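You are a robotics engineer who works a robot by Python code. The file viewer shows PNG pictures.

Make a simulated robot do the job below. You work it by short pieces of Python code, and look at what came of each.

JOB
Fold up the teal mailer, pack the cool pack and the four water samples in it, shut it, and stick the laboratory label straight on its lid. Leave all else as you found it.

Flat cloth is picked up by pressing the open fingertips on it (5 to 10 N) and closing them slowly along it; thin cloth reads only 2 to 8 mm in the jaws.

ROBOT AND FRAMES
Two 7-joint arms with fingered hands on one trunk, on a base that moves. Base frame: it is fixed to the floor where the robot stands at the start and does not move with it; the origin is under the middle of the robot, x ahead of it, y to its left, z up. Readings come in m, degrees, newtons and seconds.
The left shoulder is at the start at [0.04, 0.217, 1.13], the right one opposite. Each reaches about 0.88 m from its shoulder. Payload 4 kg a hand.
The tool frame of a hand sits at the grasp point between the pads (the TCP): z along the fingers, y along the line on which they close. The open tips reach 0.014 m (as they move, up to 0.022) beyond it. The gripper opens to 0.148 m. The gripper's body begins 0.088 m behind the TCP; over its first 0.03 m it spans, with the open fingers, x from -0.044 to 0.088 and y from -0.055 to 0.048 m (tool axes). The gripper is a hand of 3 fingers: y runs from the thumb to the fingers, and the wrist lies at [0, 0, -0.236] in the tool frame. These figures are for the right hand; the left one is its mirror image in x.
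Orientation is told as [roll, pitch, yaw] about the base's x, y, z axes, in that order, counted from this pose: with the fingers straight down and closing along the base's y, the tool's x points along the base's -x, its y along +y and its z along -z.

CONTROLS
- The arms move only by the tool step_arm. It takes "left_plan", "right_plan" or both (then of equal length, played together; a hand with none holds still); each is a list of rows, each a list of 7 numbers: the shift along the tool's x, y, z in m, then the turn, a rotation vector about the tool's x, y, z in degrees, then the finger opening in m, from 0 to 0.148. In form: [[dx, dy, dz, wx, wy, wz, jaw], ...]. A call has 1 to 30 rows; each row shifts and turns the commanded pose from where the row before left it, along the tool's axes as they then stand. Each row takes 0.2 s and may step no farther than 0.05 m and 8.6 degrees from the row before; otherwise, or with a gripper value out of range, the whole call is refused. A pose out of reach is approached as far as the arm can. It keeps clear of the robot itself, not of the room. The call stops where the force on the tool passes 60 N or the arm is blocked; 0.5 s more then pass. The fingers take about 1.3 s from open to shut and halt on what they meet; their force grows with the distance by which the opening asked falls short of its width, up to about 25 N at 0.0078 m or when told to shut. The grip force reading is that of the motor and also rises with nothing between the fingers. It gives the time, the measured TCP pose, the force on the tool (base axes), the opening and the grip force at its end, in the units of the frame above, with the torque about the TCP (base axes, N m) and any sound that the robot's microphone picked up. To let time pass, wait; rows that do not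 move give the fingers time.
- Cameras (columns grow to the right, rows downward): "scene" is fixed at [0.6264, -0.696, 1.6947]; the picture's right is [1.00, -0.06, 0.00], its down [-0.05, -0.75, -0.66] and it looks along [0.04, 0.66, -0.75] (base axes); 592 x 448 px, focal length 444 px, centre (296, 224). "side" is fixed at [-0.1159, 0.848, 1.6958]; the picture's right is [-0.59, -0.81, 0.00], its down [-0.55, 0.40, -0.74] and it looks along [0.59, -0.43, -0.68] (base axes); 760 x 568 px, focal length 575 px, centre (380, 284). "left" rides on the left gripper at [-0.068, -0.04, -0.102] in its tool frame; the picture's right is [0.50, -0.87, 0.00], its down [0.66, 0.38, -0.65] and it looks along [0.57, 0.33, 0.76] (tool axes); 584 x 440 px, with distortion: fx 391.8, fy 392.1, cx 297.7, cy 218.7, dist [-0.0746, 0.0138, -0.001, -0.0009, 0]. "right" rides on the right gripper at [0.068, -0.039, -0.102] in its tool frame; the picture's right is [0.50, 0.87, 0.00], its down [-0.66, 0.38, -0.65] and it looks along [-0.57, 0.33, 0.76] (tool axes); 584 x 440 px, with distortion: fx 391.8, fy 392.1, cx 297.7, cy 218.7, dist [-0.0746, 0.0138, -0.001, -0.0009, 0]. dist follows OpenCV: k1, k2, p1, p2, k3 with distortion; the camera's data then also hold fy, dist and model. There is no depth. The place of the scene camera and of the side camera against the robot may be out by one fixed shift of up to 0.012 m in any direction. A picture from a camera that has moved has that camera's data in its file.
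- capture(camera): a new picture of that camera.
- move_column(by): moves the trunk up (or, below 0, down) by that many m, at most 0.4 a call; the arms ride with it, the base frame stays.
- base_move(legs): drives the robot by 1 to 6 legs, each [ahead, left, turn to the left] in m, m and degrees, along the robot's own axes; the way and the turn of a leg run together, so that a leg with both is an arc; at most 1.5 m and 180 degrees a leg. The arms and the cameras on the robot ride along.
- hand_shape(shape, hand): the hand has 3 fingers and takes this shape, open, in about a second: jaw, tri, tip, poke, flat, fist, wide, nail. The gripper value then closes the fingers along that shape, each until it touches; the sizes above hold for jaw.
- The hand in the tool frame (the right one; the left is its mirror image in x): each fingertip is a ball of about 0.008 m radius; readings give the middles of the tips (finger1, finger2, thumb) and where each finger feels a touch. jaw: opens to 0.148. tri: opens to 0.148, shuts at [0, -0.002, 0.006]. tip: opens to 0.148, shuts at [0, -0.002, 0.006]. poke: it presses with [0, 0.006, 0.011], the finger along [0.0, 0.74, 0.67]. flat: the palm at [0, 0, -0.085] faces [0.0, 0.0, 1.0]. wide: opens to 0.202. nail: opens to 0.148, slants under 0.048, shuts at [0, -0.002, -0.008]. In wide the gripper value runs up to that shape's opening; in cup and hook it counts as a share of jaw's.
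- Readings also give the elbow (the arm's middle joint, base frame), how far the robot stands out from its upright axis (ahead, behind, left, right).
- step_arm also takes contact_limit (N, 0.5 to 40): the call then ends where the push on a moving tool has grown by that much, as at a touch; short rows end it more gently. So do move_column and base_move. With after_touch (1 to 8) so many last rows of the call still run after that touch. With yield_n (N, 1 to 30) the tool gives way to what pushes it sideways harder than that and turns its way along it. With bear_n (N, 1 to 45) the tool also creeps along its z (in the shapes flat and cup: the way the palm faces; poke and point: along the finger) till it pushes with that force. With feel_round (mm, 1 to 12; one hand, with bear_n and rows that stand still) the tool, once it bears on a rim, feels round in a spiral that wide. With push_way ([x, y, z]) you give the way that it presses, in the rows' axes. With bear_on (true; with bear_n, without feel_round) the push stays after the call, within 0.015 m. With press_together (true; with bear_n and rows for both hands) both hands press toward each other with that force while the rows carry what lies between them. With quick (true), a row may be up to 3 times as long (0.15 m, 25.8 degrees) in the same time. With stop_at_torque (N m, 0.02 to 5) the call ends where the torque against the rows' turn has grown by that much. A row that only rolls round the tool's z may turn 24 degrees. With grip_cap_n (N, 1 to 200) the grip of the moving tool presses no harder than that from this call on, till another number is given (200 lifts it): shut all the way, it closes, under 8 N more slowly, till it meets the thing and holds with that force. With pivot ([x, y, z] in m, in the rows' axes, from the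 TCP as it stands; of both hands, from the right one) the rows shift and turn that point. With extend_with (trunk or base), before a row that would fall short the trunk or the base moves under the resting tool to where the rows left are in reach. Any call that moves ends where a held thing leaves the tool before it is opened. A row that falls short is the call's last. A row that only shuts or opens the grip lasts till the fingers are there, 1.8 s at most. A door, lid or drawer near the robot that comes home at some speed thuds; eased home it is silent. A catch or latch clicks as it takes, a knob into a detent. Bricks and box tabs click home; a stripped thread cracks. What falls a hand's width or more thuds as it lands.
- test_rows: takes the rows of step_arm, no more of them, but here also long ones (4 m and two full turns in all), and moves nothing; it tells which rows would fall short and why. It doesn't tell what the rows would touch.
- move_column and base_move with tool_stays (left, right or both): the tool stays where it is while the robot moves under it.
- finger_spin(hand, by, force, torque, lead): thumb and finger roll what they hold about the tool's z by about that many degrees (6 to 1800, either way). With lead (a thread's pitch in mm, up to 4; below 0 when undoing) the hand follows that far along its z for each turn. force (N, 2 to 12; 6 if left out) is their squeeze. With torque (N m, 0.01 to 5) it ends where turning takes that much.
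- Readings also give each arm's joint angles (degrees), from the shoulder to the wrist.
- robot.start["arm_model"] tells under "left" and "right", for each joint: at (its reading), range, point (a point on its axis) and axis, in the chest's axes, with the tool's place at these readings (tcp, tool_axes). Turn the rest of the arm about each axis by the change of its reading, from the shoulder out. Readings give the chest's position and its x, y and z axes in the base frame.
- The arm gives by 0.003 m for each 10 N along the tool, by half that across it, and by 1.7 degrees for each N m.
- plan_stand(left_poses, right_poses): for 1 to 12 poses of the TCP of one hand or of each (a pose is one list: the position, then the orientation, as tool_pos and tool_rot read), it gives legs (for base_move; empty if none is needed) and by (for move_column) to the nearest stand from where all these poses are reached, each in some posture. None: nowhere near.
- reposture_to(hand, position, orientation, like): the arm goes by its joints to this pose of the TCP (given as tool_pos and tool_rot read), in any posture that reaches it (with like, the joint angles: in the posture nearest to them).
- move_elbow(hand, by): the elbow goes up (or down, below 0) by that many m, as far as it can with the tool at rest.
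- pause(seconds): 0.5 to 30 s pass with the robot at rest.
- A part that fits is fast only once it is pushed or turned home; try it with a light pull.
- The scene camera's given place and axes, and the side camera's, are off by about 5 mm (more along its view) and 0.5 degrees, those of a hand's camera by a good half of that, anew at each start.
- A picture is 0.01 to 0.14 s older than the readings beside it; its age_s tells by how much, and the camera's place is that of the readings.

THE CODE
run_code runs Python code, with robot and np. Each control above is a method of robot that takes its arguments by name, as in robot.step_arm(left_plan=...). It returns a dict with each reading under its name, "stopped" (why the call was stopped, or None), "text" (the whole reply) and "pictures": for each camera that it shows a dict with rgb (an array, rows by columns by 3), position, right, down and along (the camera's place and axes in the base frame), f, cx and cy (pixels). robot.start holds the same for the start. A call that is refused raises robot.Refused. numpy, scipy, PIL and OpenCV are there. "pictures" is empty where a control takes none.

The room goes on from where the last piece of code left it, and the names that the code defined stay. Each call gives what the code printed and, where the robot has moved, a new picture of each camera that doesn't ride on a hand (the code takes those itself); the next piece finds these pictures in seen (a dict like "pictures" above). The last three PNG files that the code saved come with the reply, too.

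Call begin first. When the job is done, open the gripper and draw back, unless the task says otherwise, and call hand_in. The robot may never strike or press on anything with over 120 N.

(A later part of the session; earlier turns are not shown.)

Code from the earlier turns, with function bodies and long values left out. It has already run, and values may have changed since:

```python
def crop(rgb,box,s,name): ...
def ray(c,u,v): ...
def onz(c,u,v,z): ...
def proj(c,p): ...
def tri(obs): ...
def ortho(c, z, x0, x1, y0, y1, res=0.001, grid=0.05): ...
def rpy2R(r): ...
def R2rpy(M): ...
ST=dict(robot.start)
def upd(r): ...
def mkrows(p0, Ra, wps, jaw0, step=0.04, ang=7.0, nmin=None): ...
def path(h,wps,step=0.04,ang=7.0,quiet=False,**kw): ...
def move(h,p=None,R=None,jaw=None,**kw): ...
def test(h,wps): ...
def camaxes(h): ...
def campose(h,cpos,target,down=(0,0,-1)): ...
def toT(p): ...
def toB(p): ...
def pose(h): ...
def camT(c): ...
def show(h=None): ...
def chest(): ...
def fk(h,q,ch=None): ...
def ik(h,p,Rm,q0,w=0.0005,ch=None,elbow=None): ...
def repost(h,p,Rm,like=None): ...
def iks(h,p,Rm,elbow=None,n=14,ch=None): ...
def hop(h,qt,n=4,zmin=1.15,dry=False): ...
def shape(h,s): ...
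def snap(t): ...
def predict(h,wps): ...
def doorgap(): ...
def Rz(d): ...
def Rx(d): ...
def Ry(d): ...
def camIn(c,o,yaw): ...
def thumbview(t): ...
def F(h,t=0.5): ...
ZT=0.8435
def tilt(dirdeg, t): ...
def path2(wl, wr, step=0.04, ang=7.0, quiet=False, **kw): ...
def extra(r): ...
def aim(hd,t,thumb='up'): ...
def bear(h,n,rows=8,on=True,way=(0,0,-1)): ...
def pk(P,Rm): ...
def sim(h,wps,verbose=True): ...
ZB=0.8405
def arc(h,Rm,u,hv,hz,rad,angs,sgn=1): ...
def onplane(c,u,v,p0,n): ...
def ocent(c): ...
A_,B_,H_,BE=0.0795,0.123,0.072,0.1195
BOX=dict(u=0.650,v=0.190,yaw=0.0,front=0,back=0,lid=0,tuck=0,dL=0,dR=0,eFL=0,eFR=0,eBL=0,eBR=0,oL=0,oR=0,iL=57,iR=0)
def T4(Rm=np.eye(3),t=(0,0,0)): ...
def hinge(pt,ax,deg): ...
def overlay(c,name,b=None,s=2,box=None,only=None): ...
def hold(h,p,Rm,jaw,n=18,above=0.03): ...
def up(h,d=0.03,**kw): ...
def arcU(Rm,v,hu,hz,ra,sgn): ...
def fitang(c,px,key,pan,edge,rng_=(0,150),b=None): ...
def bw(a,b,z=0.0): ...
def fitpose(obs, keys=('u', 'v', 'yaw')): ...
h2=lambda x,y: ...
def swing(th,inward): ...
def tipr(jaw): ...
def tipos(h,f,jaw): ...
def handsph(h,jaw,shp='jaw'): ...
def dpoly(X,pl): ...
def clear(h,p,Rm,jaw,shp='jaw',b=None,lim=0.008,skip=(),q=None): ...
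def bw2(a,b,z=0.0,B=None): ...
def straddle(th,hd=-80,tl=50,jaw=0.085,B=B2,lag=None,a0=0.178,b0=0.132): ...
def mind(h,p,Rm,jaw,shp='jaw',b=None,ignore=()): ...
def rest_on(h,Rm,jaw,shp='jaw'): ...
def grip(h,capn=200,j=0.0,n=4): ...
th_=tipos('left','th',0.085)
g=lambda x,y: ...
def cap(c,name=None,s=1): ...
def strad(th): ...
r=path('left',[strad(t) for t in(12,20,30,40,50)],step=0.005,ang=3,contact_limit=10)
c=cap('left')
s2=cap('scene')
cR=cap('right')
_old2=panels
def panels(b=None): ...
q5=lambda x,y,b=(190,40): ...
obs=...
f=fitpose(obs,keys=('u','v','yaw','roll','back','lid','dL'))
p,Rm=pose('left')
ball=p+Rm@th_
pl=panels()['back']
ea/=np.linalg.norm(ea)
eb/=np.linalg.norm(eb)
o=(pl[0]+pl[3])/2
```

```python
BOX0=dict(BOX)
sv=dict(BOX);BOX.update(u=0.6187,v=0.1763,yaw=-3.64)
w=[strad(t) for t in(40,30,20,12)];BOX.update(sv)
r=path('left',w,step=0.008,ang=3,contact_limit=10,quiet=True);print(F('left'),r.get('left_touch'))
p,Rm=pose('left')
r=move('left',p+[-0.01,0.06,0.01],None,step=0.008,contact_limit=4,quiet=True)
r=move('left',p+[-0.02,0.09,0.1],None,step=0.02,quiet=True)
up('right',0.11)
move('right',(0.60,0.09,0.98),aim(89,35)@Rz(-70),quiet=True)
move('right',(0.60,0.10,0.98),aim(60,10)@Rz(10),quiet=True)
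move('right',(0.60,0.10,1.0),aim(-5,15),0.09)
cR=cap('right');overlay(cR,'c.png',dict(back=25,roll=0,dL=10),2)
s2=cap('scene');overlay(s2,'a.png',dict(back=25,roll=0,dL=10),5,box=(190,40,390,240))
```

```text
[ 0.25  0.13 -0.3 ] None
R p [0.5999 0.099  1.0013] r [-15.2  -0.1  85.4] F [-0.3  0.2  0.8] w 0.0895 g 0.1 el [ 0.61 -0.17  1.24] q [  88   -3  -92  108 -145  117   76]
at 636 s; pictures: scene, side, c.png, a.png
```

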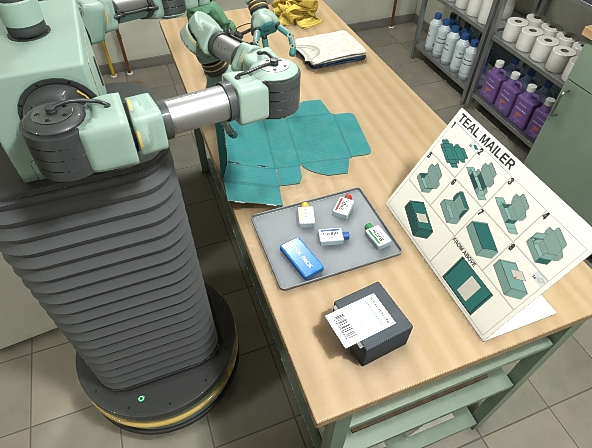

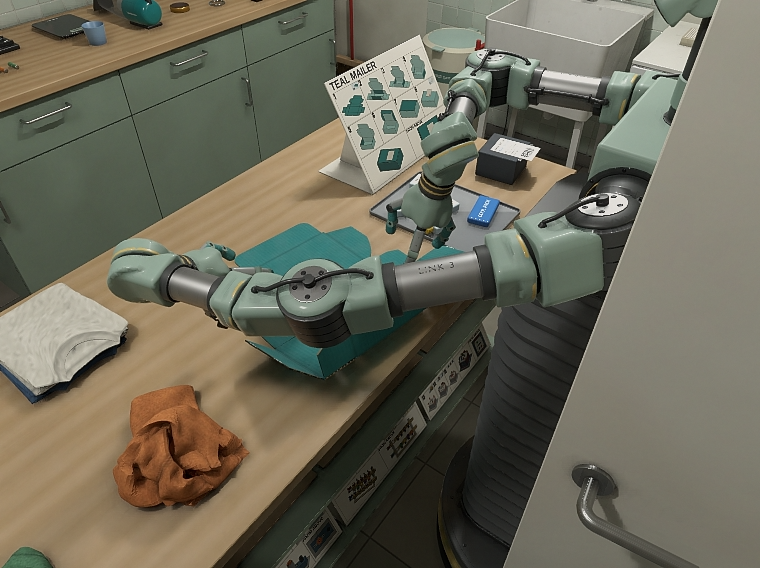

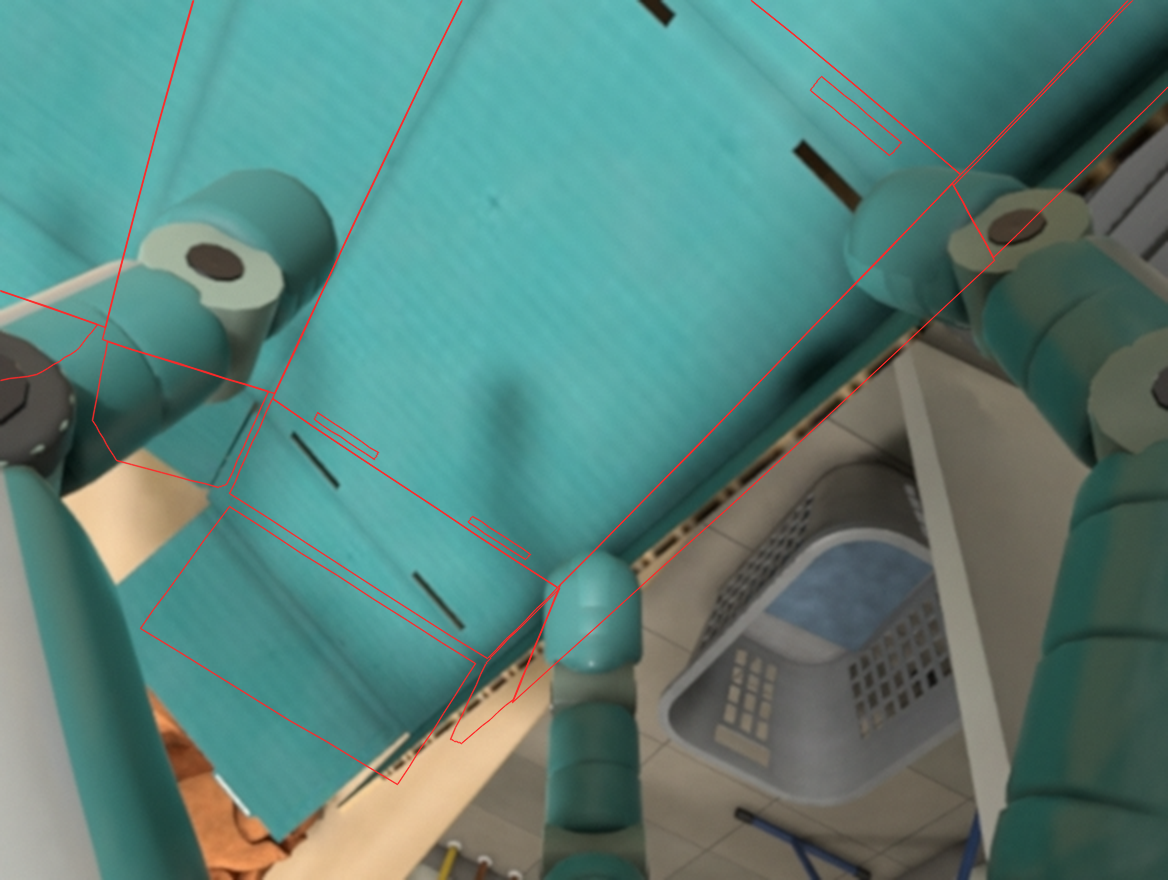

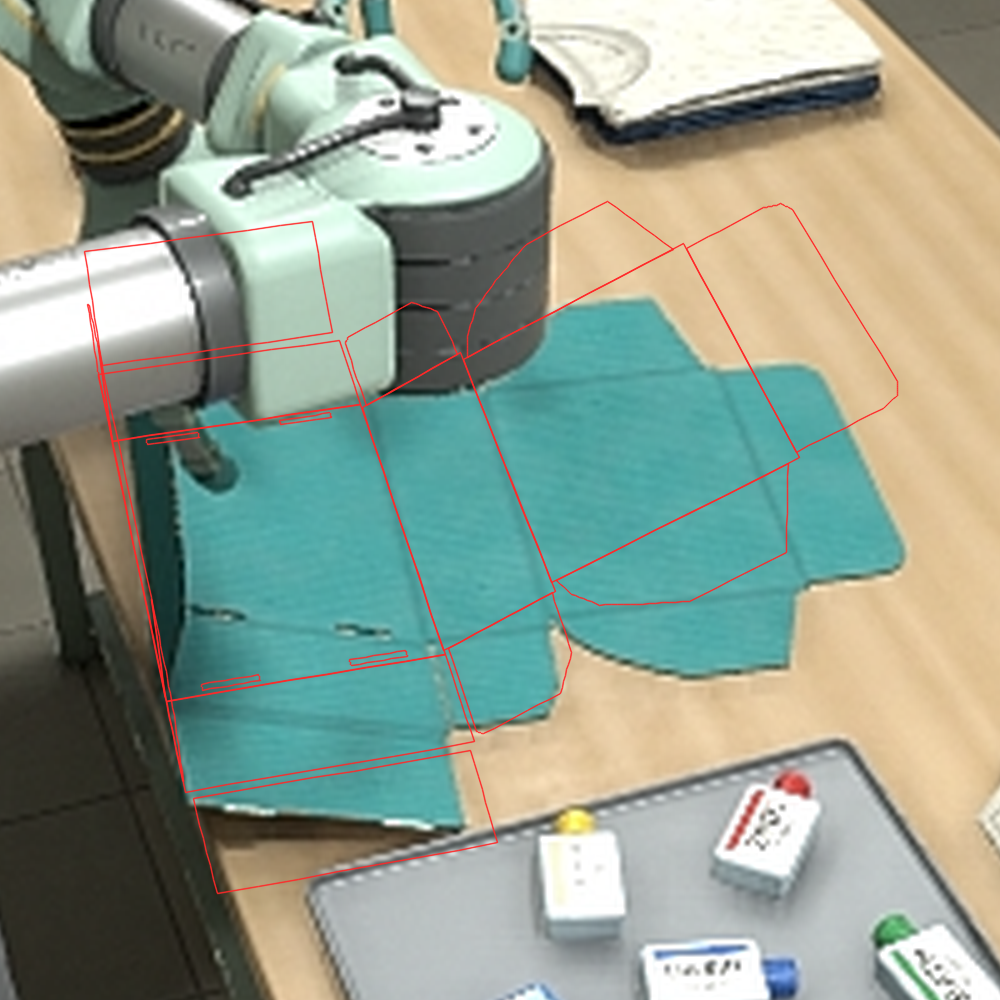

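```python
BOX.update(roll=0,back=0,lid=0,dL=10)
obs=[(cR,h2(258,403),('eBL',0)),(s2,q5(433,650),('eBR',0)),(s2,q5(806,587),('lid',1)),(s2,q5(717,368),('lid',2)),(s2,q5(789,665),('dR',5))]
f=fitpose(obs);BOX.update(f);BOX.update(back=20)
Rh=aim(BOX['yaw'],14);jw=0.09;dz,who=rest_on('right',Rh,jw);ph=bw(0.0,-0.005,dz);print(ph,who)
for t in(20,90,105,112): print(t,clear('right',ph,Rh,jw,b={'back':t},lim=0.012,skip=['base']))
sim('right',[(ph+[0.02,0,0.05],Rh),(ph,Rh)])
```

```text
{'u': np.float64(0.6228), 'v': np.float64(0.1847), 'yaw': np.float64(-10.2431)} res [ 0.  -1.9 -0.6 -1.8 -0.6 -0.9 -1.9 -0.7 -1.3 -0.9]
[0.6219 0.1798 0.8637] f1.tip
20 table/f1.tip:3 table/f2.tip:3 table/f1.d:6 table/f2.d:6
90 table/f1.tip:3 table/f2.tip:3 table/f1.d:6 table/f2.d:6
105 lid/th.m:-10 back/th.m:-4 lid/th.p:-3 back/th.d:1 table/f1.tip:3 table/f2.tip:3 table/f1.d:6 table/f2.d:6 lid/cam:6 back/th.tip:9 tuck/wrist:11 lid/th.d:12
112 tuck/wrist:-24 lid/cam:-12 lid/th.p:-9 back/th.m:-9 lid/th.m:-8 lid/wrist:-6 back/th.d:-5 lid/palm:-3 table/f1.tip:3 table/f2.tip:3 back/th.tip:5 table/f1.d:6 table/f2.d:6 lid/neck:7 lid/th.d:8 tuck/neck:11
   q [  78  -16  -96   78 -148  107   72] el [ 0.58 -0.09  1.17] err 0.000
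   q [  72  -16 -100   78 -152  104   76] el [ 0.57 -0.09  1.14] err 0.000
  worst 0.000 doorgap 9.000 | every row is in reach
at 636 s; pictures: scene, side
```

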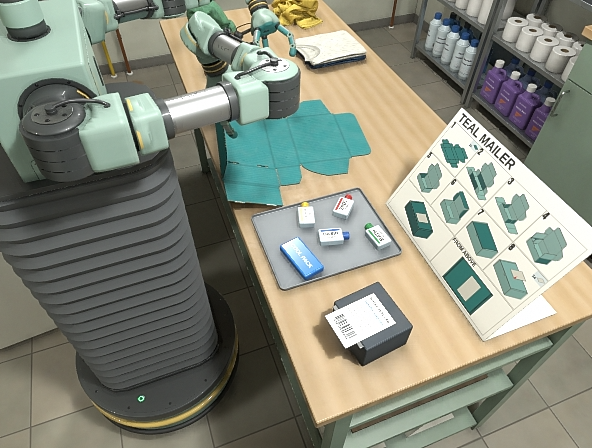

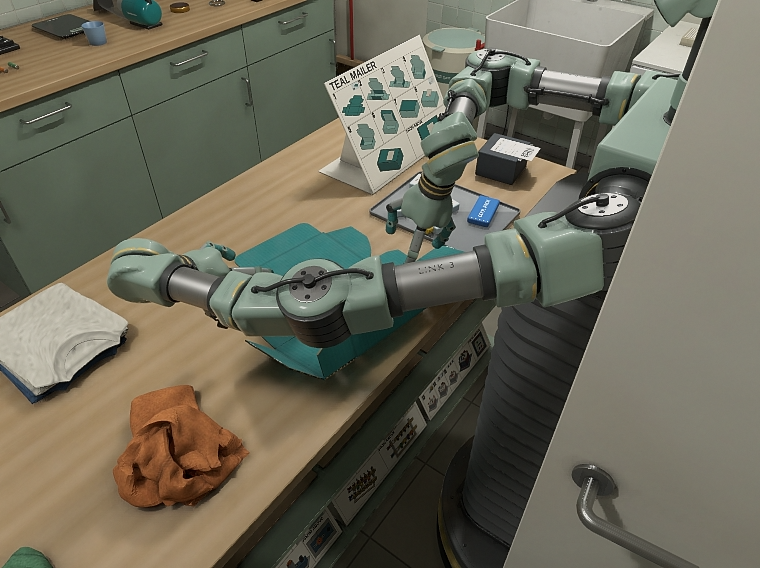

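```python
Rp=rpy2R((0,0,90+BOX['yaw']))
pw=bw(-0.055,-0.03,0.103)
move('right',pw+[0,0,0.05],Rp,0.05,quiet=True)
r=move('right',pw,Rp,step=0.008,contact_limit=3)
grip('right',15)
pw2=np.array([0.612-A_-0.003,0.188-0.03,0.897])
r=path('right',[((pw+pw2)/2+[-0.003,0,0.003],rpy2R((0,0,86))),(pw2,rpy2R((0,0,91)))],step=0.005,ang=1.5,contact_limit=6)
BOX.update(u=0.612,v=0.188,yaw=0)
s2=cap('scene');overlay(s2,'a.png',None,5,box=(190,40,390,240))
```

```text
R p [0.5646 0.1647 0.9464] r [ 0.2 -0.1 79.8] F [ 0.5 -0.7 -0.3] w 0.0503 g 0.0 el [ 0.59 -0.11  1.18] q [  78  -12  -90   91 -138  113   75]
  grip right 0.0173 15.2 [None, None, [0.0005, -0.0058, 0.0022]] 
  > stopped in row 14 (right hand): the force on the tool changed by as much as was asked; the commanded pose now lies on the row's line, as far along as the tool got
STOPPED stopped in row 14 (right hand): the force on the tool changed by as much as was asked; the commanded pose now lies on the row's line, as far along as the tool got
R p [0.5332 0.1601 0.9022] r [-0.3  0.3 90.2] F [0.2 1.1 2.2] w 0.0112 g 14.5 el [ 0.58 -0.11  1.15] q [  74  -12  -95   95 -141  109   72]
at 646 s; pictures: scene, side, a.png
```

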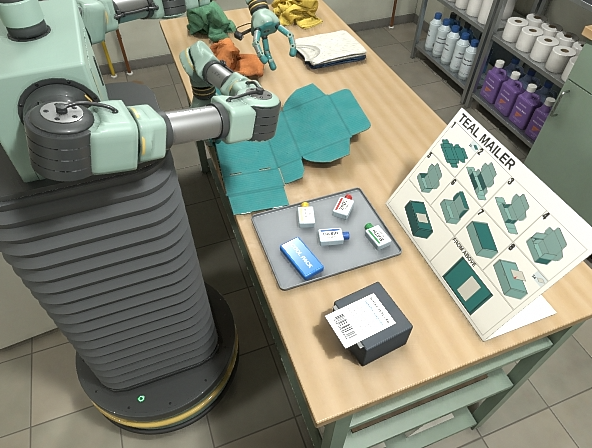

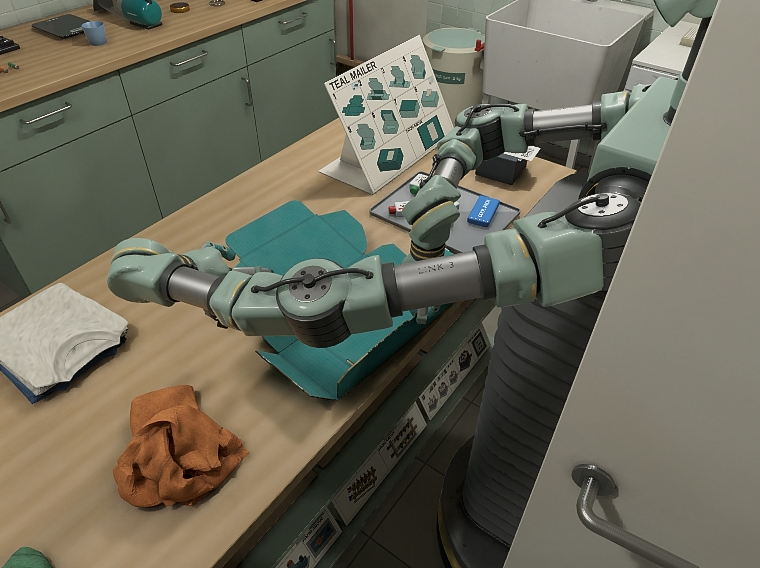

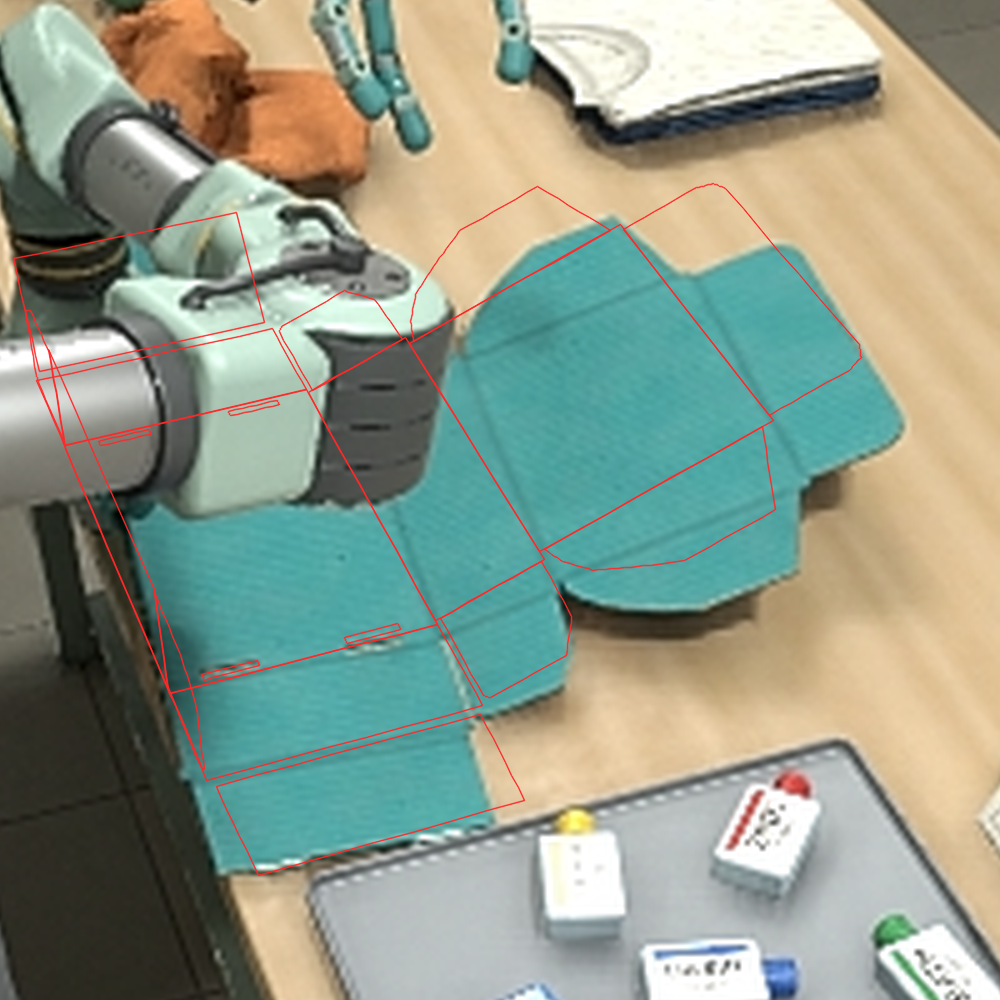

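```python
r=path('right',[((0.531,0.162,0.909),rpy2R((0,0,92))),((0.531,0.172,0.909),rpy2R((0,0,104))),((0.531,0.172,0.904),rpy2R((0,0,104)))],step=0.003,ang=1.5,contact_limit=6)
BOX.update(u=0.612,v=0.2,yaw=0,back=10)
s2=cap('scene');overlay(s2,'a.png',None,5,box=(190,40,390,240))
```

```text
R p [0.531  0.1711 0.9037] r [  0.   -0.1 104.1] F [ 0.6  0.1 -0.6] w 0.0113 g 15.2 el [ 0.58 -0.1   1.16] q [  76  -13  -97   93 -137  105   60]
at 649 s; pictures: scene, side, a.png
```

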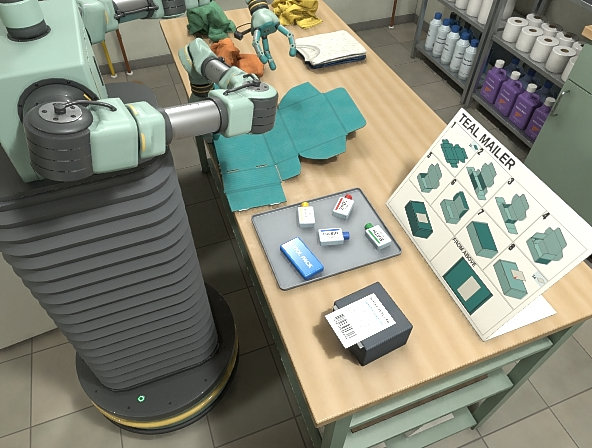

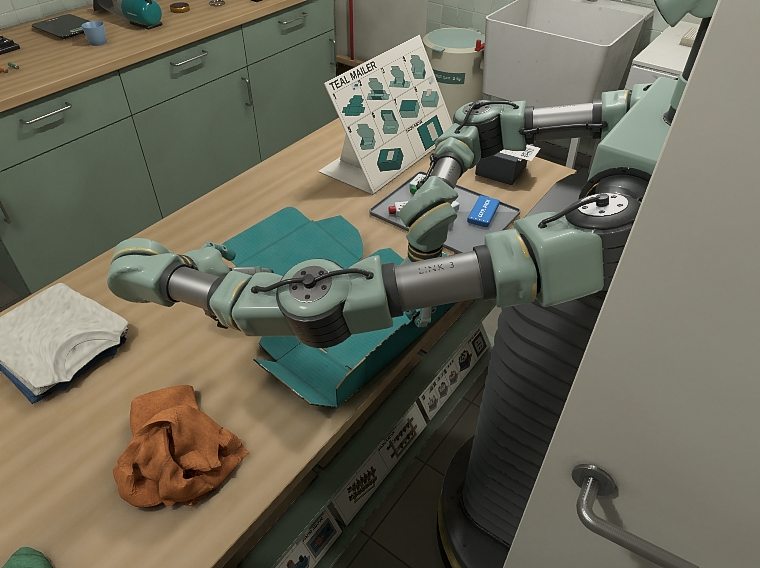

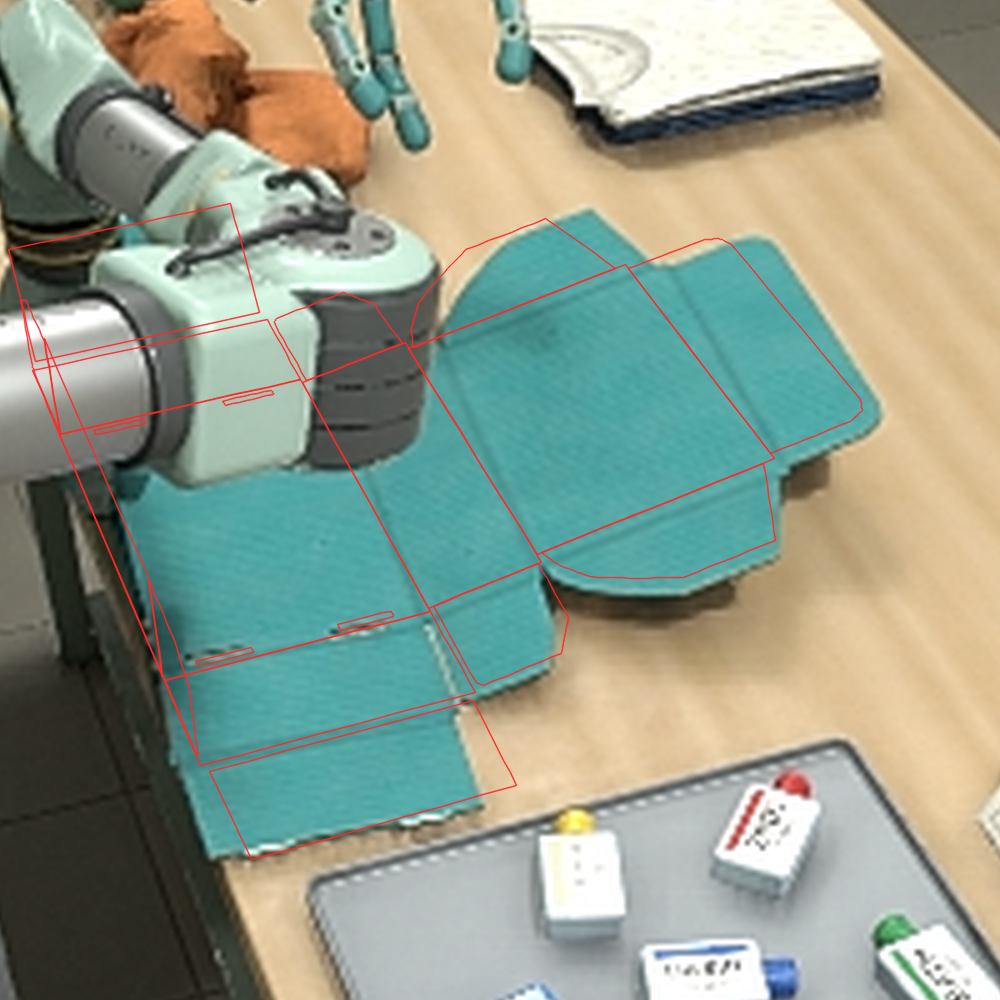

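```python
BOX.update(back=10,lid=-3,dL=10)
obs=[(s2,q5(426,625),('eBR',0)),(s2,q5(786,470),('lid',1)),(s2,q5(670,266),('lid',2)),(s2,q5(775,553),('dR',5)),(s2,q5(591,209),('dL',5)),(s2,q5(210,859),('iR',1)),(s2,q5(482,806),('iR',2)),(s2,q5(535,568),('back',1))]
f=fitpose(obs,keys=('u','v','yaw','back','lid','dL'));BOX.update(f)
def strad2(th,a0=0.19,b0=0.108):
    rad=a0-A_;t=np.radians(th)
    ball=bw(A_+rad*np.cos(t)+0.0115*np.sin(t),b0,rad*np.sin(t)-0.0115*np.cos(t));ball[2]=max(ball[2],ZB+0.0115)
    hd=np.interp(th,[10,40,70,105],[-72,-80,-92,-106]);tl=np.interp(th,[10,40,70,105],[68,68,60,55]);roll=np.interp(th,[10,40,70,105],[0,22,48,75])
    Rm=aim(hd,tl,'down')@Rz(roll);return ball-Rm@th_,Rm
for th in (10,25,40,55,70,85,105):
    p,Rm=strad2(th);print(th,p,clear('left',p,Rm,0.085,b={'back':th,'lid':0,'dL':10}))
p,Rm=strad2(10);pre=p-Rm[:,2]*[0.07,0.07,0]
sim('left',[(pre+[0,0,0.03],Rm),(pre,Rm)]+[strad2(th) for th in (10,40,70,105)])
print(clear('left',pre,Rm,0.085))
```

```text
{'u': np.float64(0.6196), 'v': np.float64(0.1972), 'yaw': np.float64(-6.2483), 'back': np.float64(20.4026), 'lid': np.float64(-8.3394), 'dL': np.float64(14.3056)} res [ 0.7 -1.2 -0.   0.2 -0.6 -0.5 -0.3  0.5  0.2 -0.  -0.5  0.5  0.1  0.3  0.5 -0.1]
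10 [0.8247 0.2712 0.9011] dL/th.d:-1 lid/th.d:-1 dL/th.m:-0 lid/th.tip:1 dL/th.tip:2 table/th.d:2 table/th.tip:3 table/th.m:4 dL/th.p:8
25 [0.8085 0.2696 0.928 ] dL/th.m:-1 dL/th.d:-1 lid/th.d:-0 lid/th.tip:2 dL/th.tip:3 dL/th.p:4
40 [0.7853 0.2708 0.9514] dL/th.p:-1 dL/th.d:-0 lid/th.d:-0 dL/th.m:-0 lid/th.tip:2 dL/th.tip:3
55 [0.7547 0.2733 0.9672] dL/th.p:-5 dL/th.d:0 lid/th.d:0 dL/th.m:2 lid/th.tip:2 dL/th.tip:3
70 [0.7208 0.2803 0.9757] dL/th.p:-5 dL/th.d:1 lid/th.d:1 lid/th.tip:2 dL/th.tip:3 dL/th.m:6
85 [0.687  0.2913 0.9774] dL/palm:-8 lid/th.d:2 dL/th.d:2 lid/th.tip:2 dL/th.tip:3 dL/th.p:6
105 [0.6454 0.3088 0.9674] dL/palm:1 lid/th.tip:2 dL/th.tip:3 lid/th.d:3 dL/th.d:3 dL/f2.p:6
   q [ 54  43 -50  35 -76  97  49] el [0.48 0.45 1.1 ] err 0.000
   q [ 56  38 -53  21 -78 103  39] el [0.51 0.42 1.09] err 0.000
   q [ 52  37 -49  36 -76  89  53] el [0.5  0.42 1.08] err 0.000
   q [ 52  44 -49  51 -77  94  36] el [0.47 0.46 1.09] err 0.000
   q [ 53  52 -53  66 -83 101  11] el [0.45 0.49 1.12] err 0.000
   q [ 54  59 -59  74 -88 111 -28] el [0.42 0.52 1.14] err 0.000
  worst 0.000 doorgap 0.113 | every row is in reach
iL/cam:-17 table/th.d:2 table/th.tip:3 table/th.m:4
at 649 s; pictures: scene, side
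```

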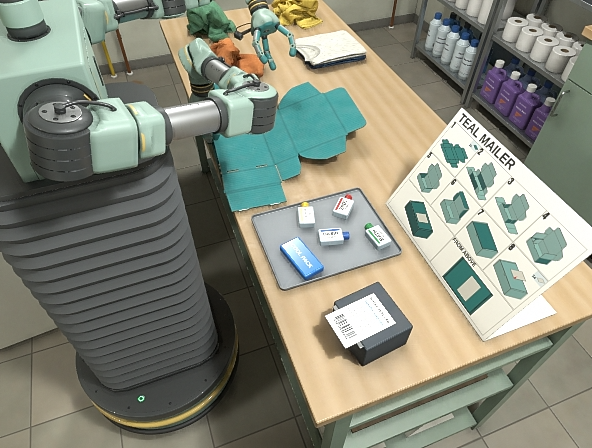

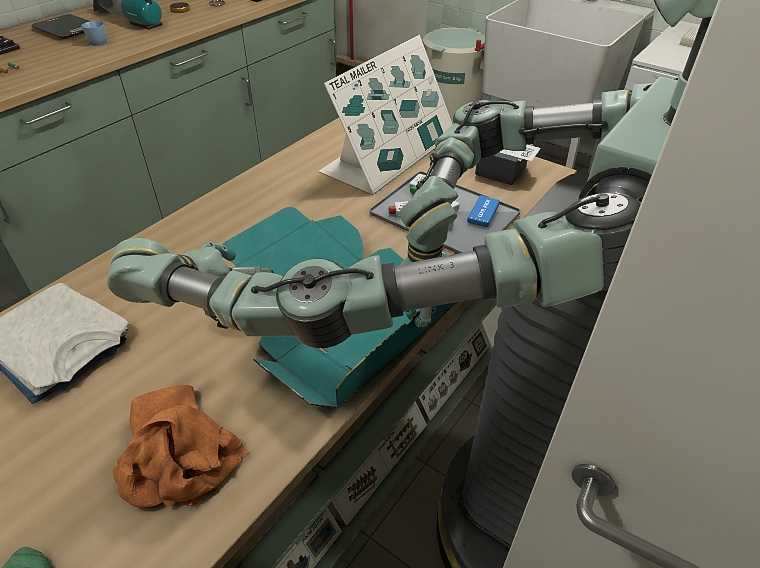

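```python
def strad2(th,a0=0.195,b0=0.108):
    rad=a0-A_;t=np.radians(th)
    ball=bw(A_+rad*np.cos(t)+0.0115*np.sin(t),b0,rad*np.sin(t)-0.0115*np.cos(t));ball[2]=max(ball[2],ZB+0.014)
    hd=np.interp(th,[15,40,70,105],[-79,-83,-95,-108]);tl=np.interp(th,[15,40,70,105],[67,70,68,62]);roll=np.interp(th,[15,40,70,105],[0,22,48,75])
    Rm=aim(hd,tl,'down')@Rz(roll);return ball-Rm@th_,Rm
for th in (15,25,40,55,70,85,105):
    p,Rm=strad2(th);print(th,p,clear('left',p,Rm,0.085,b={'back':th,'lid':0,'dL':10},lim=0.003))
p,Rm=strad2(15);p=p-[0,0,0.004]
app=[(p+[0.005,0.085,0.05],Rm),(p+[0.004,0.08,0.004],Rm),(p+[0.002,0.04,0],Rm),(p,Rm)]
for x in app: print(clear('left',x[0],x[1],0.085))
sim('left',app+[strad2(th) for th in (15,40,70,105)])
```

```text
15 [0.8269 0.2695 0.9111] dL/th.d:-0 lid/th.d:-0 dL/th.m:0 lid/th.tip:2 dL/th.p:2 dL/th.tip:3
25 [0.8137 0.27   0.9305] lid/th.d:-0 dL/th.d:-0 dL/th.p:-0 dL/th.m:0 lid/th.tip:2 dL/th.tip:3
40 [0.7882 0.2729 0.955 ] dL/th.p:-2 lid/th.d:-0 dL/th.d:-0 dL/th.m:2 lid/th.tip:2 dL/th.tip:3
55 [0.7568 0.278  0.9723] dL/th.p:-3 dL/th.d:0 lid/th.d:0 lid/th.tip:2 dL/th.tip:3
70 [0.7224 0.2867 0.9817] dL/th.d:1 lid/th.d:1 lid/th.tip:2 dL/th.tip:3 dL/th.p:3
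85 [0.688  0.2965 0.9833] dL/palm:1 lid/th.tip:2 lid/th.d:2 dL/th.d:2 dL/th.tip:3
105 [0.645  0.3123 0.9724] lid/th.tip:2 dL/th.tip:3


iL/cam:0

   q [ 67  35 -57  11 -87 115  32] el [0.54 0.41 1.14] err 0.014
   q [ 63  34 -53  11 -87 110  32] el [0.53 0.4  1.12] err 0.019
   q [ 62  31 -52  11 -88 109  32] el [0.54 0.39 1.11] err 0.010
   q [ 62  28 -52  11 -88 109  34] el [0.55 0.37 1.11] err 0.003
   q [ 62  28 -52  11 -89 109  34] el [0.55 0.37 1.11] err 0.002
   q [ 54  40 -46  42 -85 105  27] el [0.49 0.44 1.09] err 0.000
   q [ 53  48 -49  54 -87 115  -3] el [0.47 0.47 1.11] err 0.000
   q [ 52  56 -55  66 -91 122 -38] el [0.43 0.51 1.12] err 0.000
  worst 0.019 doorgap 0.118 | left hand would fall short: row 1, 2, 3, 4 (row 1: the arm is stretched; short by 0.037 m and 12.0 degrees; another posture of the arm reaches the last pose; with extend_with the robot looks for a place from which the rows are in reach)
at 649 s; pictures: scene, side
```

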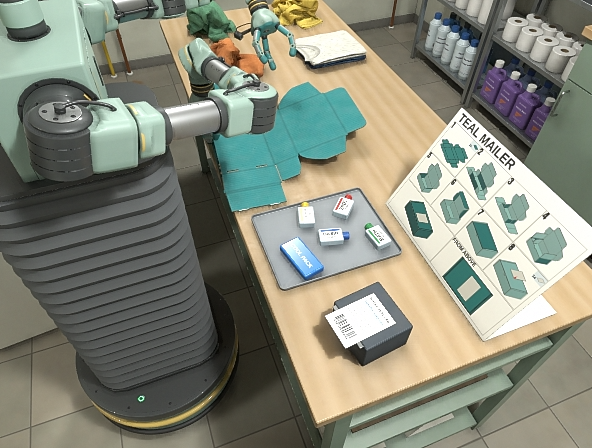

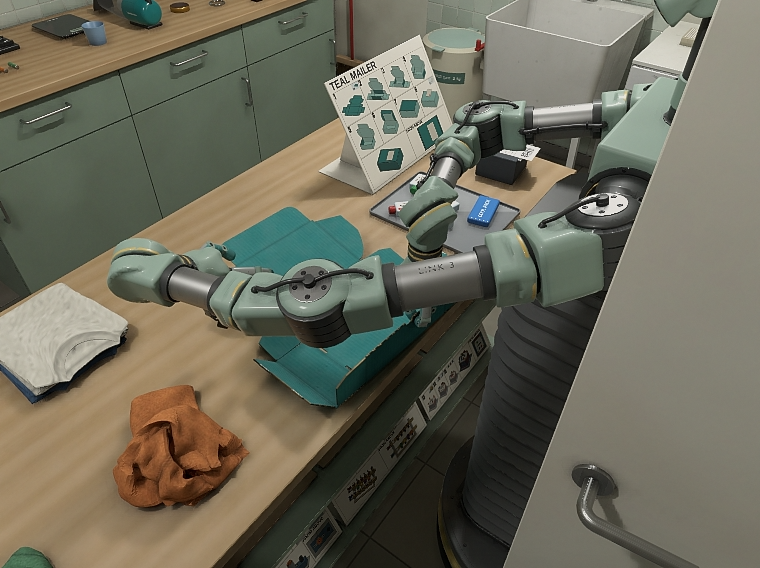

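```python
r=upd(robot.move_column(by=-0.10,tool_stays='both'));print(extra(r),r['stopped']);show()
app=[(p+[0.0,0.08,0.05],Rm),(p+[0.002,0.075,0.004],Rm),(p+[0.003,0.04,0],Rm),(p,Rm)]
sim('left',app+[strad2(th) for th in (15,40,70,105)])
```

```text
None
L p [0.7954 0.3584 0.9991] r [  49.9    1.7 -176.9] F [-0.5  0.6 -0.5] w 0.0843 g 0.0 el [0.51 0.47 1.13] q [ 83  48 -69  42 -95 119  50]
R p [0.5311 0.1716 0.9042] r [  0.   -0.1 104.1] F [ 0.1 -1.5 -0.1] w 0.0112 g 14.9 el [ 0.59 -0.11  1.13] q [  87  -13  -88   96 -130  113   58]
   q [ 77  36 -64  11 -89 126  33] el [0.55 0.41 1.09] err 0.002
   q [ 72  35 -61  11 -88 121  33] el [0.55 0.41 1.07] err 0.005
   q [ 68  37 -57  23 -85 113  43] el [0.54 0.42 1.05] err 0.000
   q [ 62  40 -51  43 -82  99  60] el [0.51 0.44 1.03] err 0.000
   q [ 62  41 -51  43 -82  99  60] el [0.51 0.44 1.03] err 0.000
   q [ 60  47 -48  56 -79 101  43] el [0.48 0.47 1.03] err 0.000
   q [ 61  53 -51  64 -82 114   9] el [0.46 0.49 1.05] err 0.000
   q [ 62  60 -56  73 -87 125 -29] el [0.43 0.52 1.07] err 0.000
  worst 0.005 doorgap 0.115 | left hand would fall short: row 1, 2 (row 1: the arm is stretched; short by 0.007 m and 2.0 degrees; another posture of the arm reaches the last pose; with extend_with the robot looks for a place from which the rows are in reach)
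at 651 s; pictures: scene, side
```

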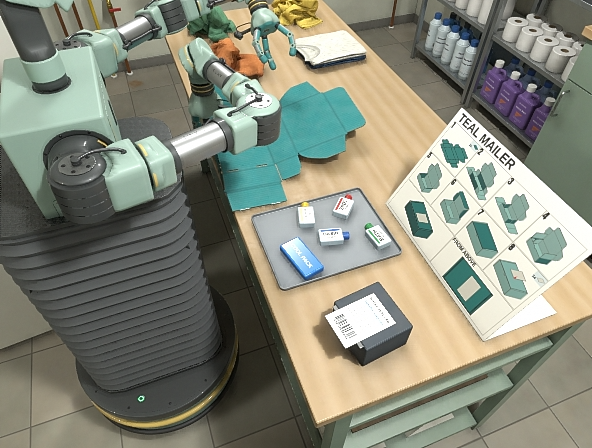

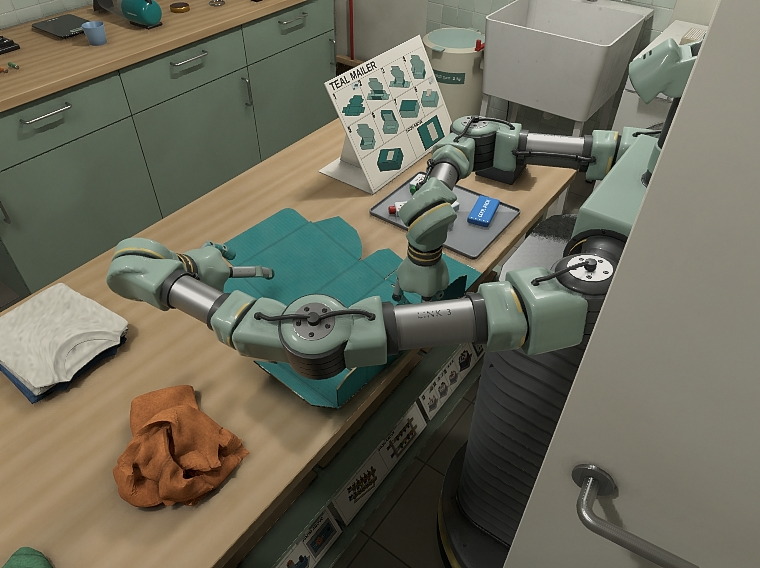

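```python
R1=aim(-77,67,'down')
app=[(p+[-0.008,0.075,0.05],R1),(p+[-0.006,0.072,0.004],R1),(p+[0.002,0.04,0],Rm),(p,Rm)]
for x in app: print(clear('left',x[0],x[1],0.085))
print(test('left',app))
r=path('left',app[:2],step=0.008,ang=3,contact_limit=4)
c=cap('left');overlay(c,'a.png',None,1.5)
```

```text
iL/cam:-5
iL/cam:0

every row is in reach
left fingertips at the last pose, as now bent (base frame): [[0.672, 0.477, 0.927], [0.748, 0.519, 0.927], [0.696, 0.524, 0.858]]
L p [0.823  0.3427 0.9086] r [  67.1   -0.1 -166.9] F [-0.5  0.5  0.6] w 0.0843 g 0.1 el [0.52 0.44 1.06] q [ 68  41 -59  25 -82 113  43]
at 656 s; pictures: scene, side, a.png
```

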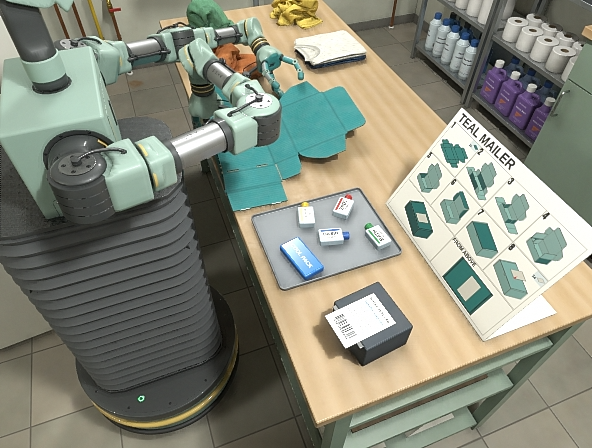

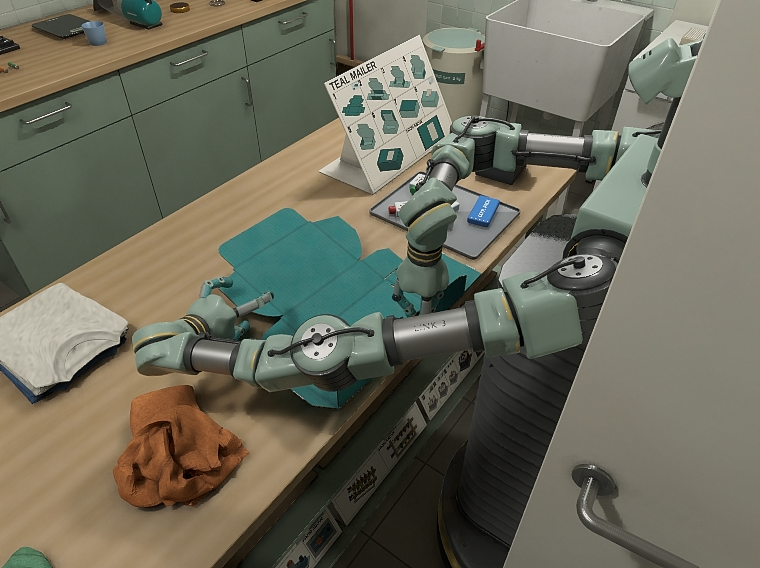

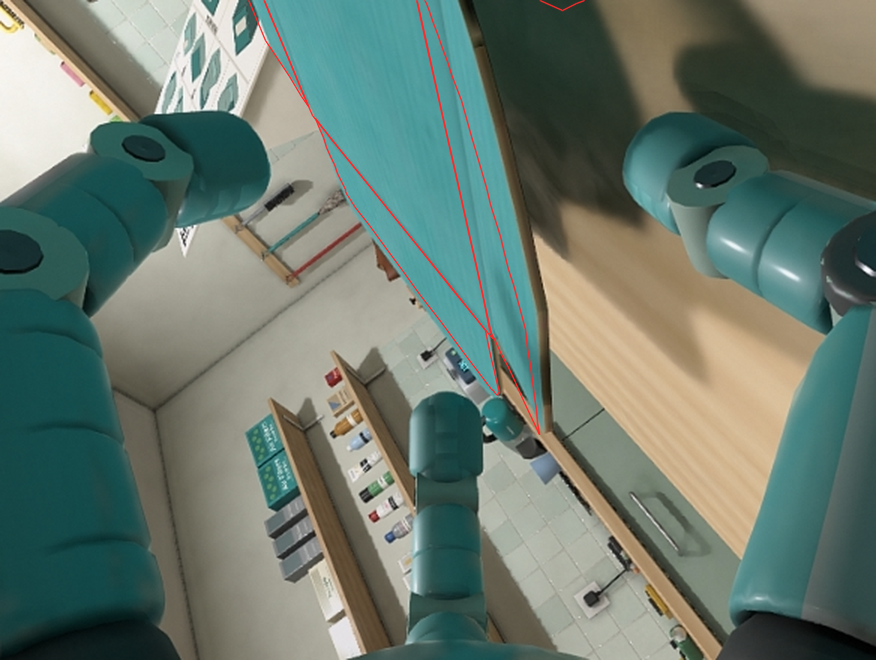

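```python
import inspect
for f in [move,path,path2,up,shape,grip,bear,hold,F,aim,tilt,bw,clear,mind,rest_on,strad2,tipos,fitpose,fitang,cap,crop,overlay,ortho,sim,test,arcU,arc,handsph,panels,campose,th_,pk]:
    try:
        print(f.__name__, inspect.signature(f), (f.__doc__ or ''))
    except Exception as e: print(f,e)
print(BOX)
show()
for w in app: print(np.round(w[0],4), np.round(R2rpy(w[1]),1), w[2:])
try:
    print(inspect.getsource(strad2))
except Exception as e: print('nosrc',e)
```

```text
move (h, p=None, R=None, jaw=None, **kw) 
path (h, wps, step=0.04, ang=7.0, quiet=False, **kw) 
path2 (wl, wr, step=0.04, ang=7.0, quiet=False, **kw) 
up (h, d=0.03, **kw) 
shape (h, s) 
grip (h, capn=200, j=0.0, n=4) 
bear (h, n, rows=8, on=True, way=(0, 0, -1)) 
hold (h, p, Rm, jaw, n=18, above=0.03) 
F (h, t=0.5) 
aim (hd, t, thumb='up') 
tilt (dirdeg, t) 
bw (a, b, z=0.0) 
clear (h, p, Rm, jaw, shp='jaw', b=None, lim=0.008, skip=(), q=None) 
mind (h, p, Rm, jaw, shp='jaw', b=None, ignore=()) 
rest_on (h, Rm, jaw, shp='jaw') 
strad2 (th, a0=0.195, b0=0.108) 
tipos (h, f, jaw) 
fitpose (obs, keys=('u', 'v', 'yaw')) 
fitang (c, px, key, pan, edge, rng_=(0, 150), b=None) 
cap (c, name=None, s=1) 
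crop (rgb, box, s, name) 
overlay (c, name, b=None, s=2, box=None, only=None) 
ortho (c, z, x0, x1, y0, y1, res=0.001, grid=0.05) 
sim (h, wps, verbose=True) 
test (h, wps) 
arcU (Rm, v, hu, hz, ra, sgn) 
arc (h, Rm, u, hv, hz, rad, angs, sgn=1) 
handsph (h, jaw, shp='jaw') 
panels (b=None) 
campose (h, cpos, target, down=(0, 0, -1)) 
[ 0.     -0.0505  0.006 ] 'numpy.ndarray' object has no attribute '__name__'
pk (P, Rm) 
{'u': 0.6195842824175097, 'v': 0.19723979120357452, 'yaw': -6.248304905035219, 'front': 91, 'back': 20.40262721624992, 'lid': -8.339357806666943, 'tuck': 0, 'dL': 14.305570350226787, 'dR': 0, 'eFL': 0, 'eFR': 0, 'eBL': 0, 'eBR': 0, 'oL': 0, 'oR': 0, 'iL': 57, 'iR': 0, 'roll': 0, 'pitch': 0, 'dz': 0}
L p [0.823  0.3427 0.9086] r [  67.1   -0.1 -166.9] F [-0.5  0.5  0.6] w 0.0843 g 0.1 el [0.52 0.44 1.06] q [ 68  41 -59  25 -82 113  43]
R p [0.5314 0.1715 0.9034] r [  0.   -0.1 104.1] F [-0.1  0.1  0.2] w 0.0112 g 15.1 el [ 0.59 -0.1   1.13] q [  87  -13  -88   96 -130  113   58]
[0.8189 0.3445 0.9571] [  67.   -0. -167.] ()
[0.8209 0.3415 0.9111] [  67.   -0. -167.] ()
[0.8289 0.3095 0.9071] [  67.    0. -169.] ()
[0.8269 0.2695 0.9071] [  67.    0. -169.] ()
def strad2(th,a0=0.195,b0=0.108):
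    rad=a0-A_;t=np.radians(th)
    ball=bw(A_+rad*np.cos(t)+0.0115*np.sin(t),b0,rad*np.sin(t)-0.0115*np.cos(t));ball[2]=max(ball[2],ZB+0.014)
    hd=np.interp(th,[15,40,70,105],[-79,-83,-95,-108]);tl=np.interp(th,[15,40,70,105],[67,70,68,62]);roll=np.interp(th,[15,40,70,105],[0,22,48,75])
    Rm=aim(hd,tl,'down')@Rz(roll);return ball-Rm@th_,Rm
at 656 s; pictures: none, as the robot has not moved
```

```python
cs=cap('scene','a.png',2);cd=cap('side','b.png',2);cl=cap('left','c.png',2)
```

```text
at 656 s; pictures: a.png, b.png, c.png
```

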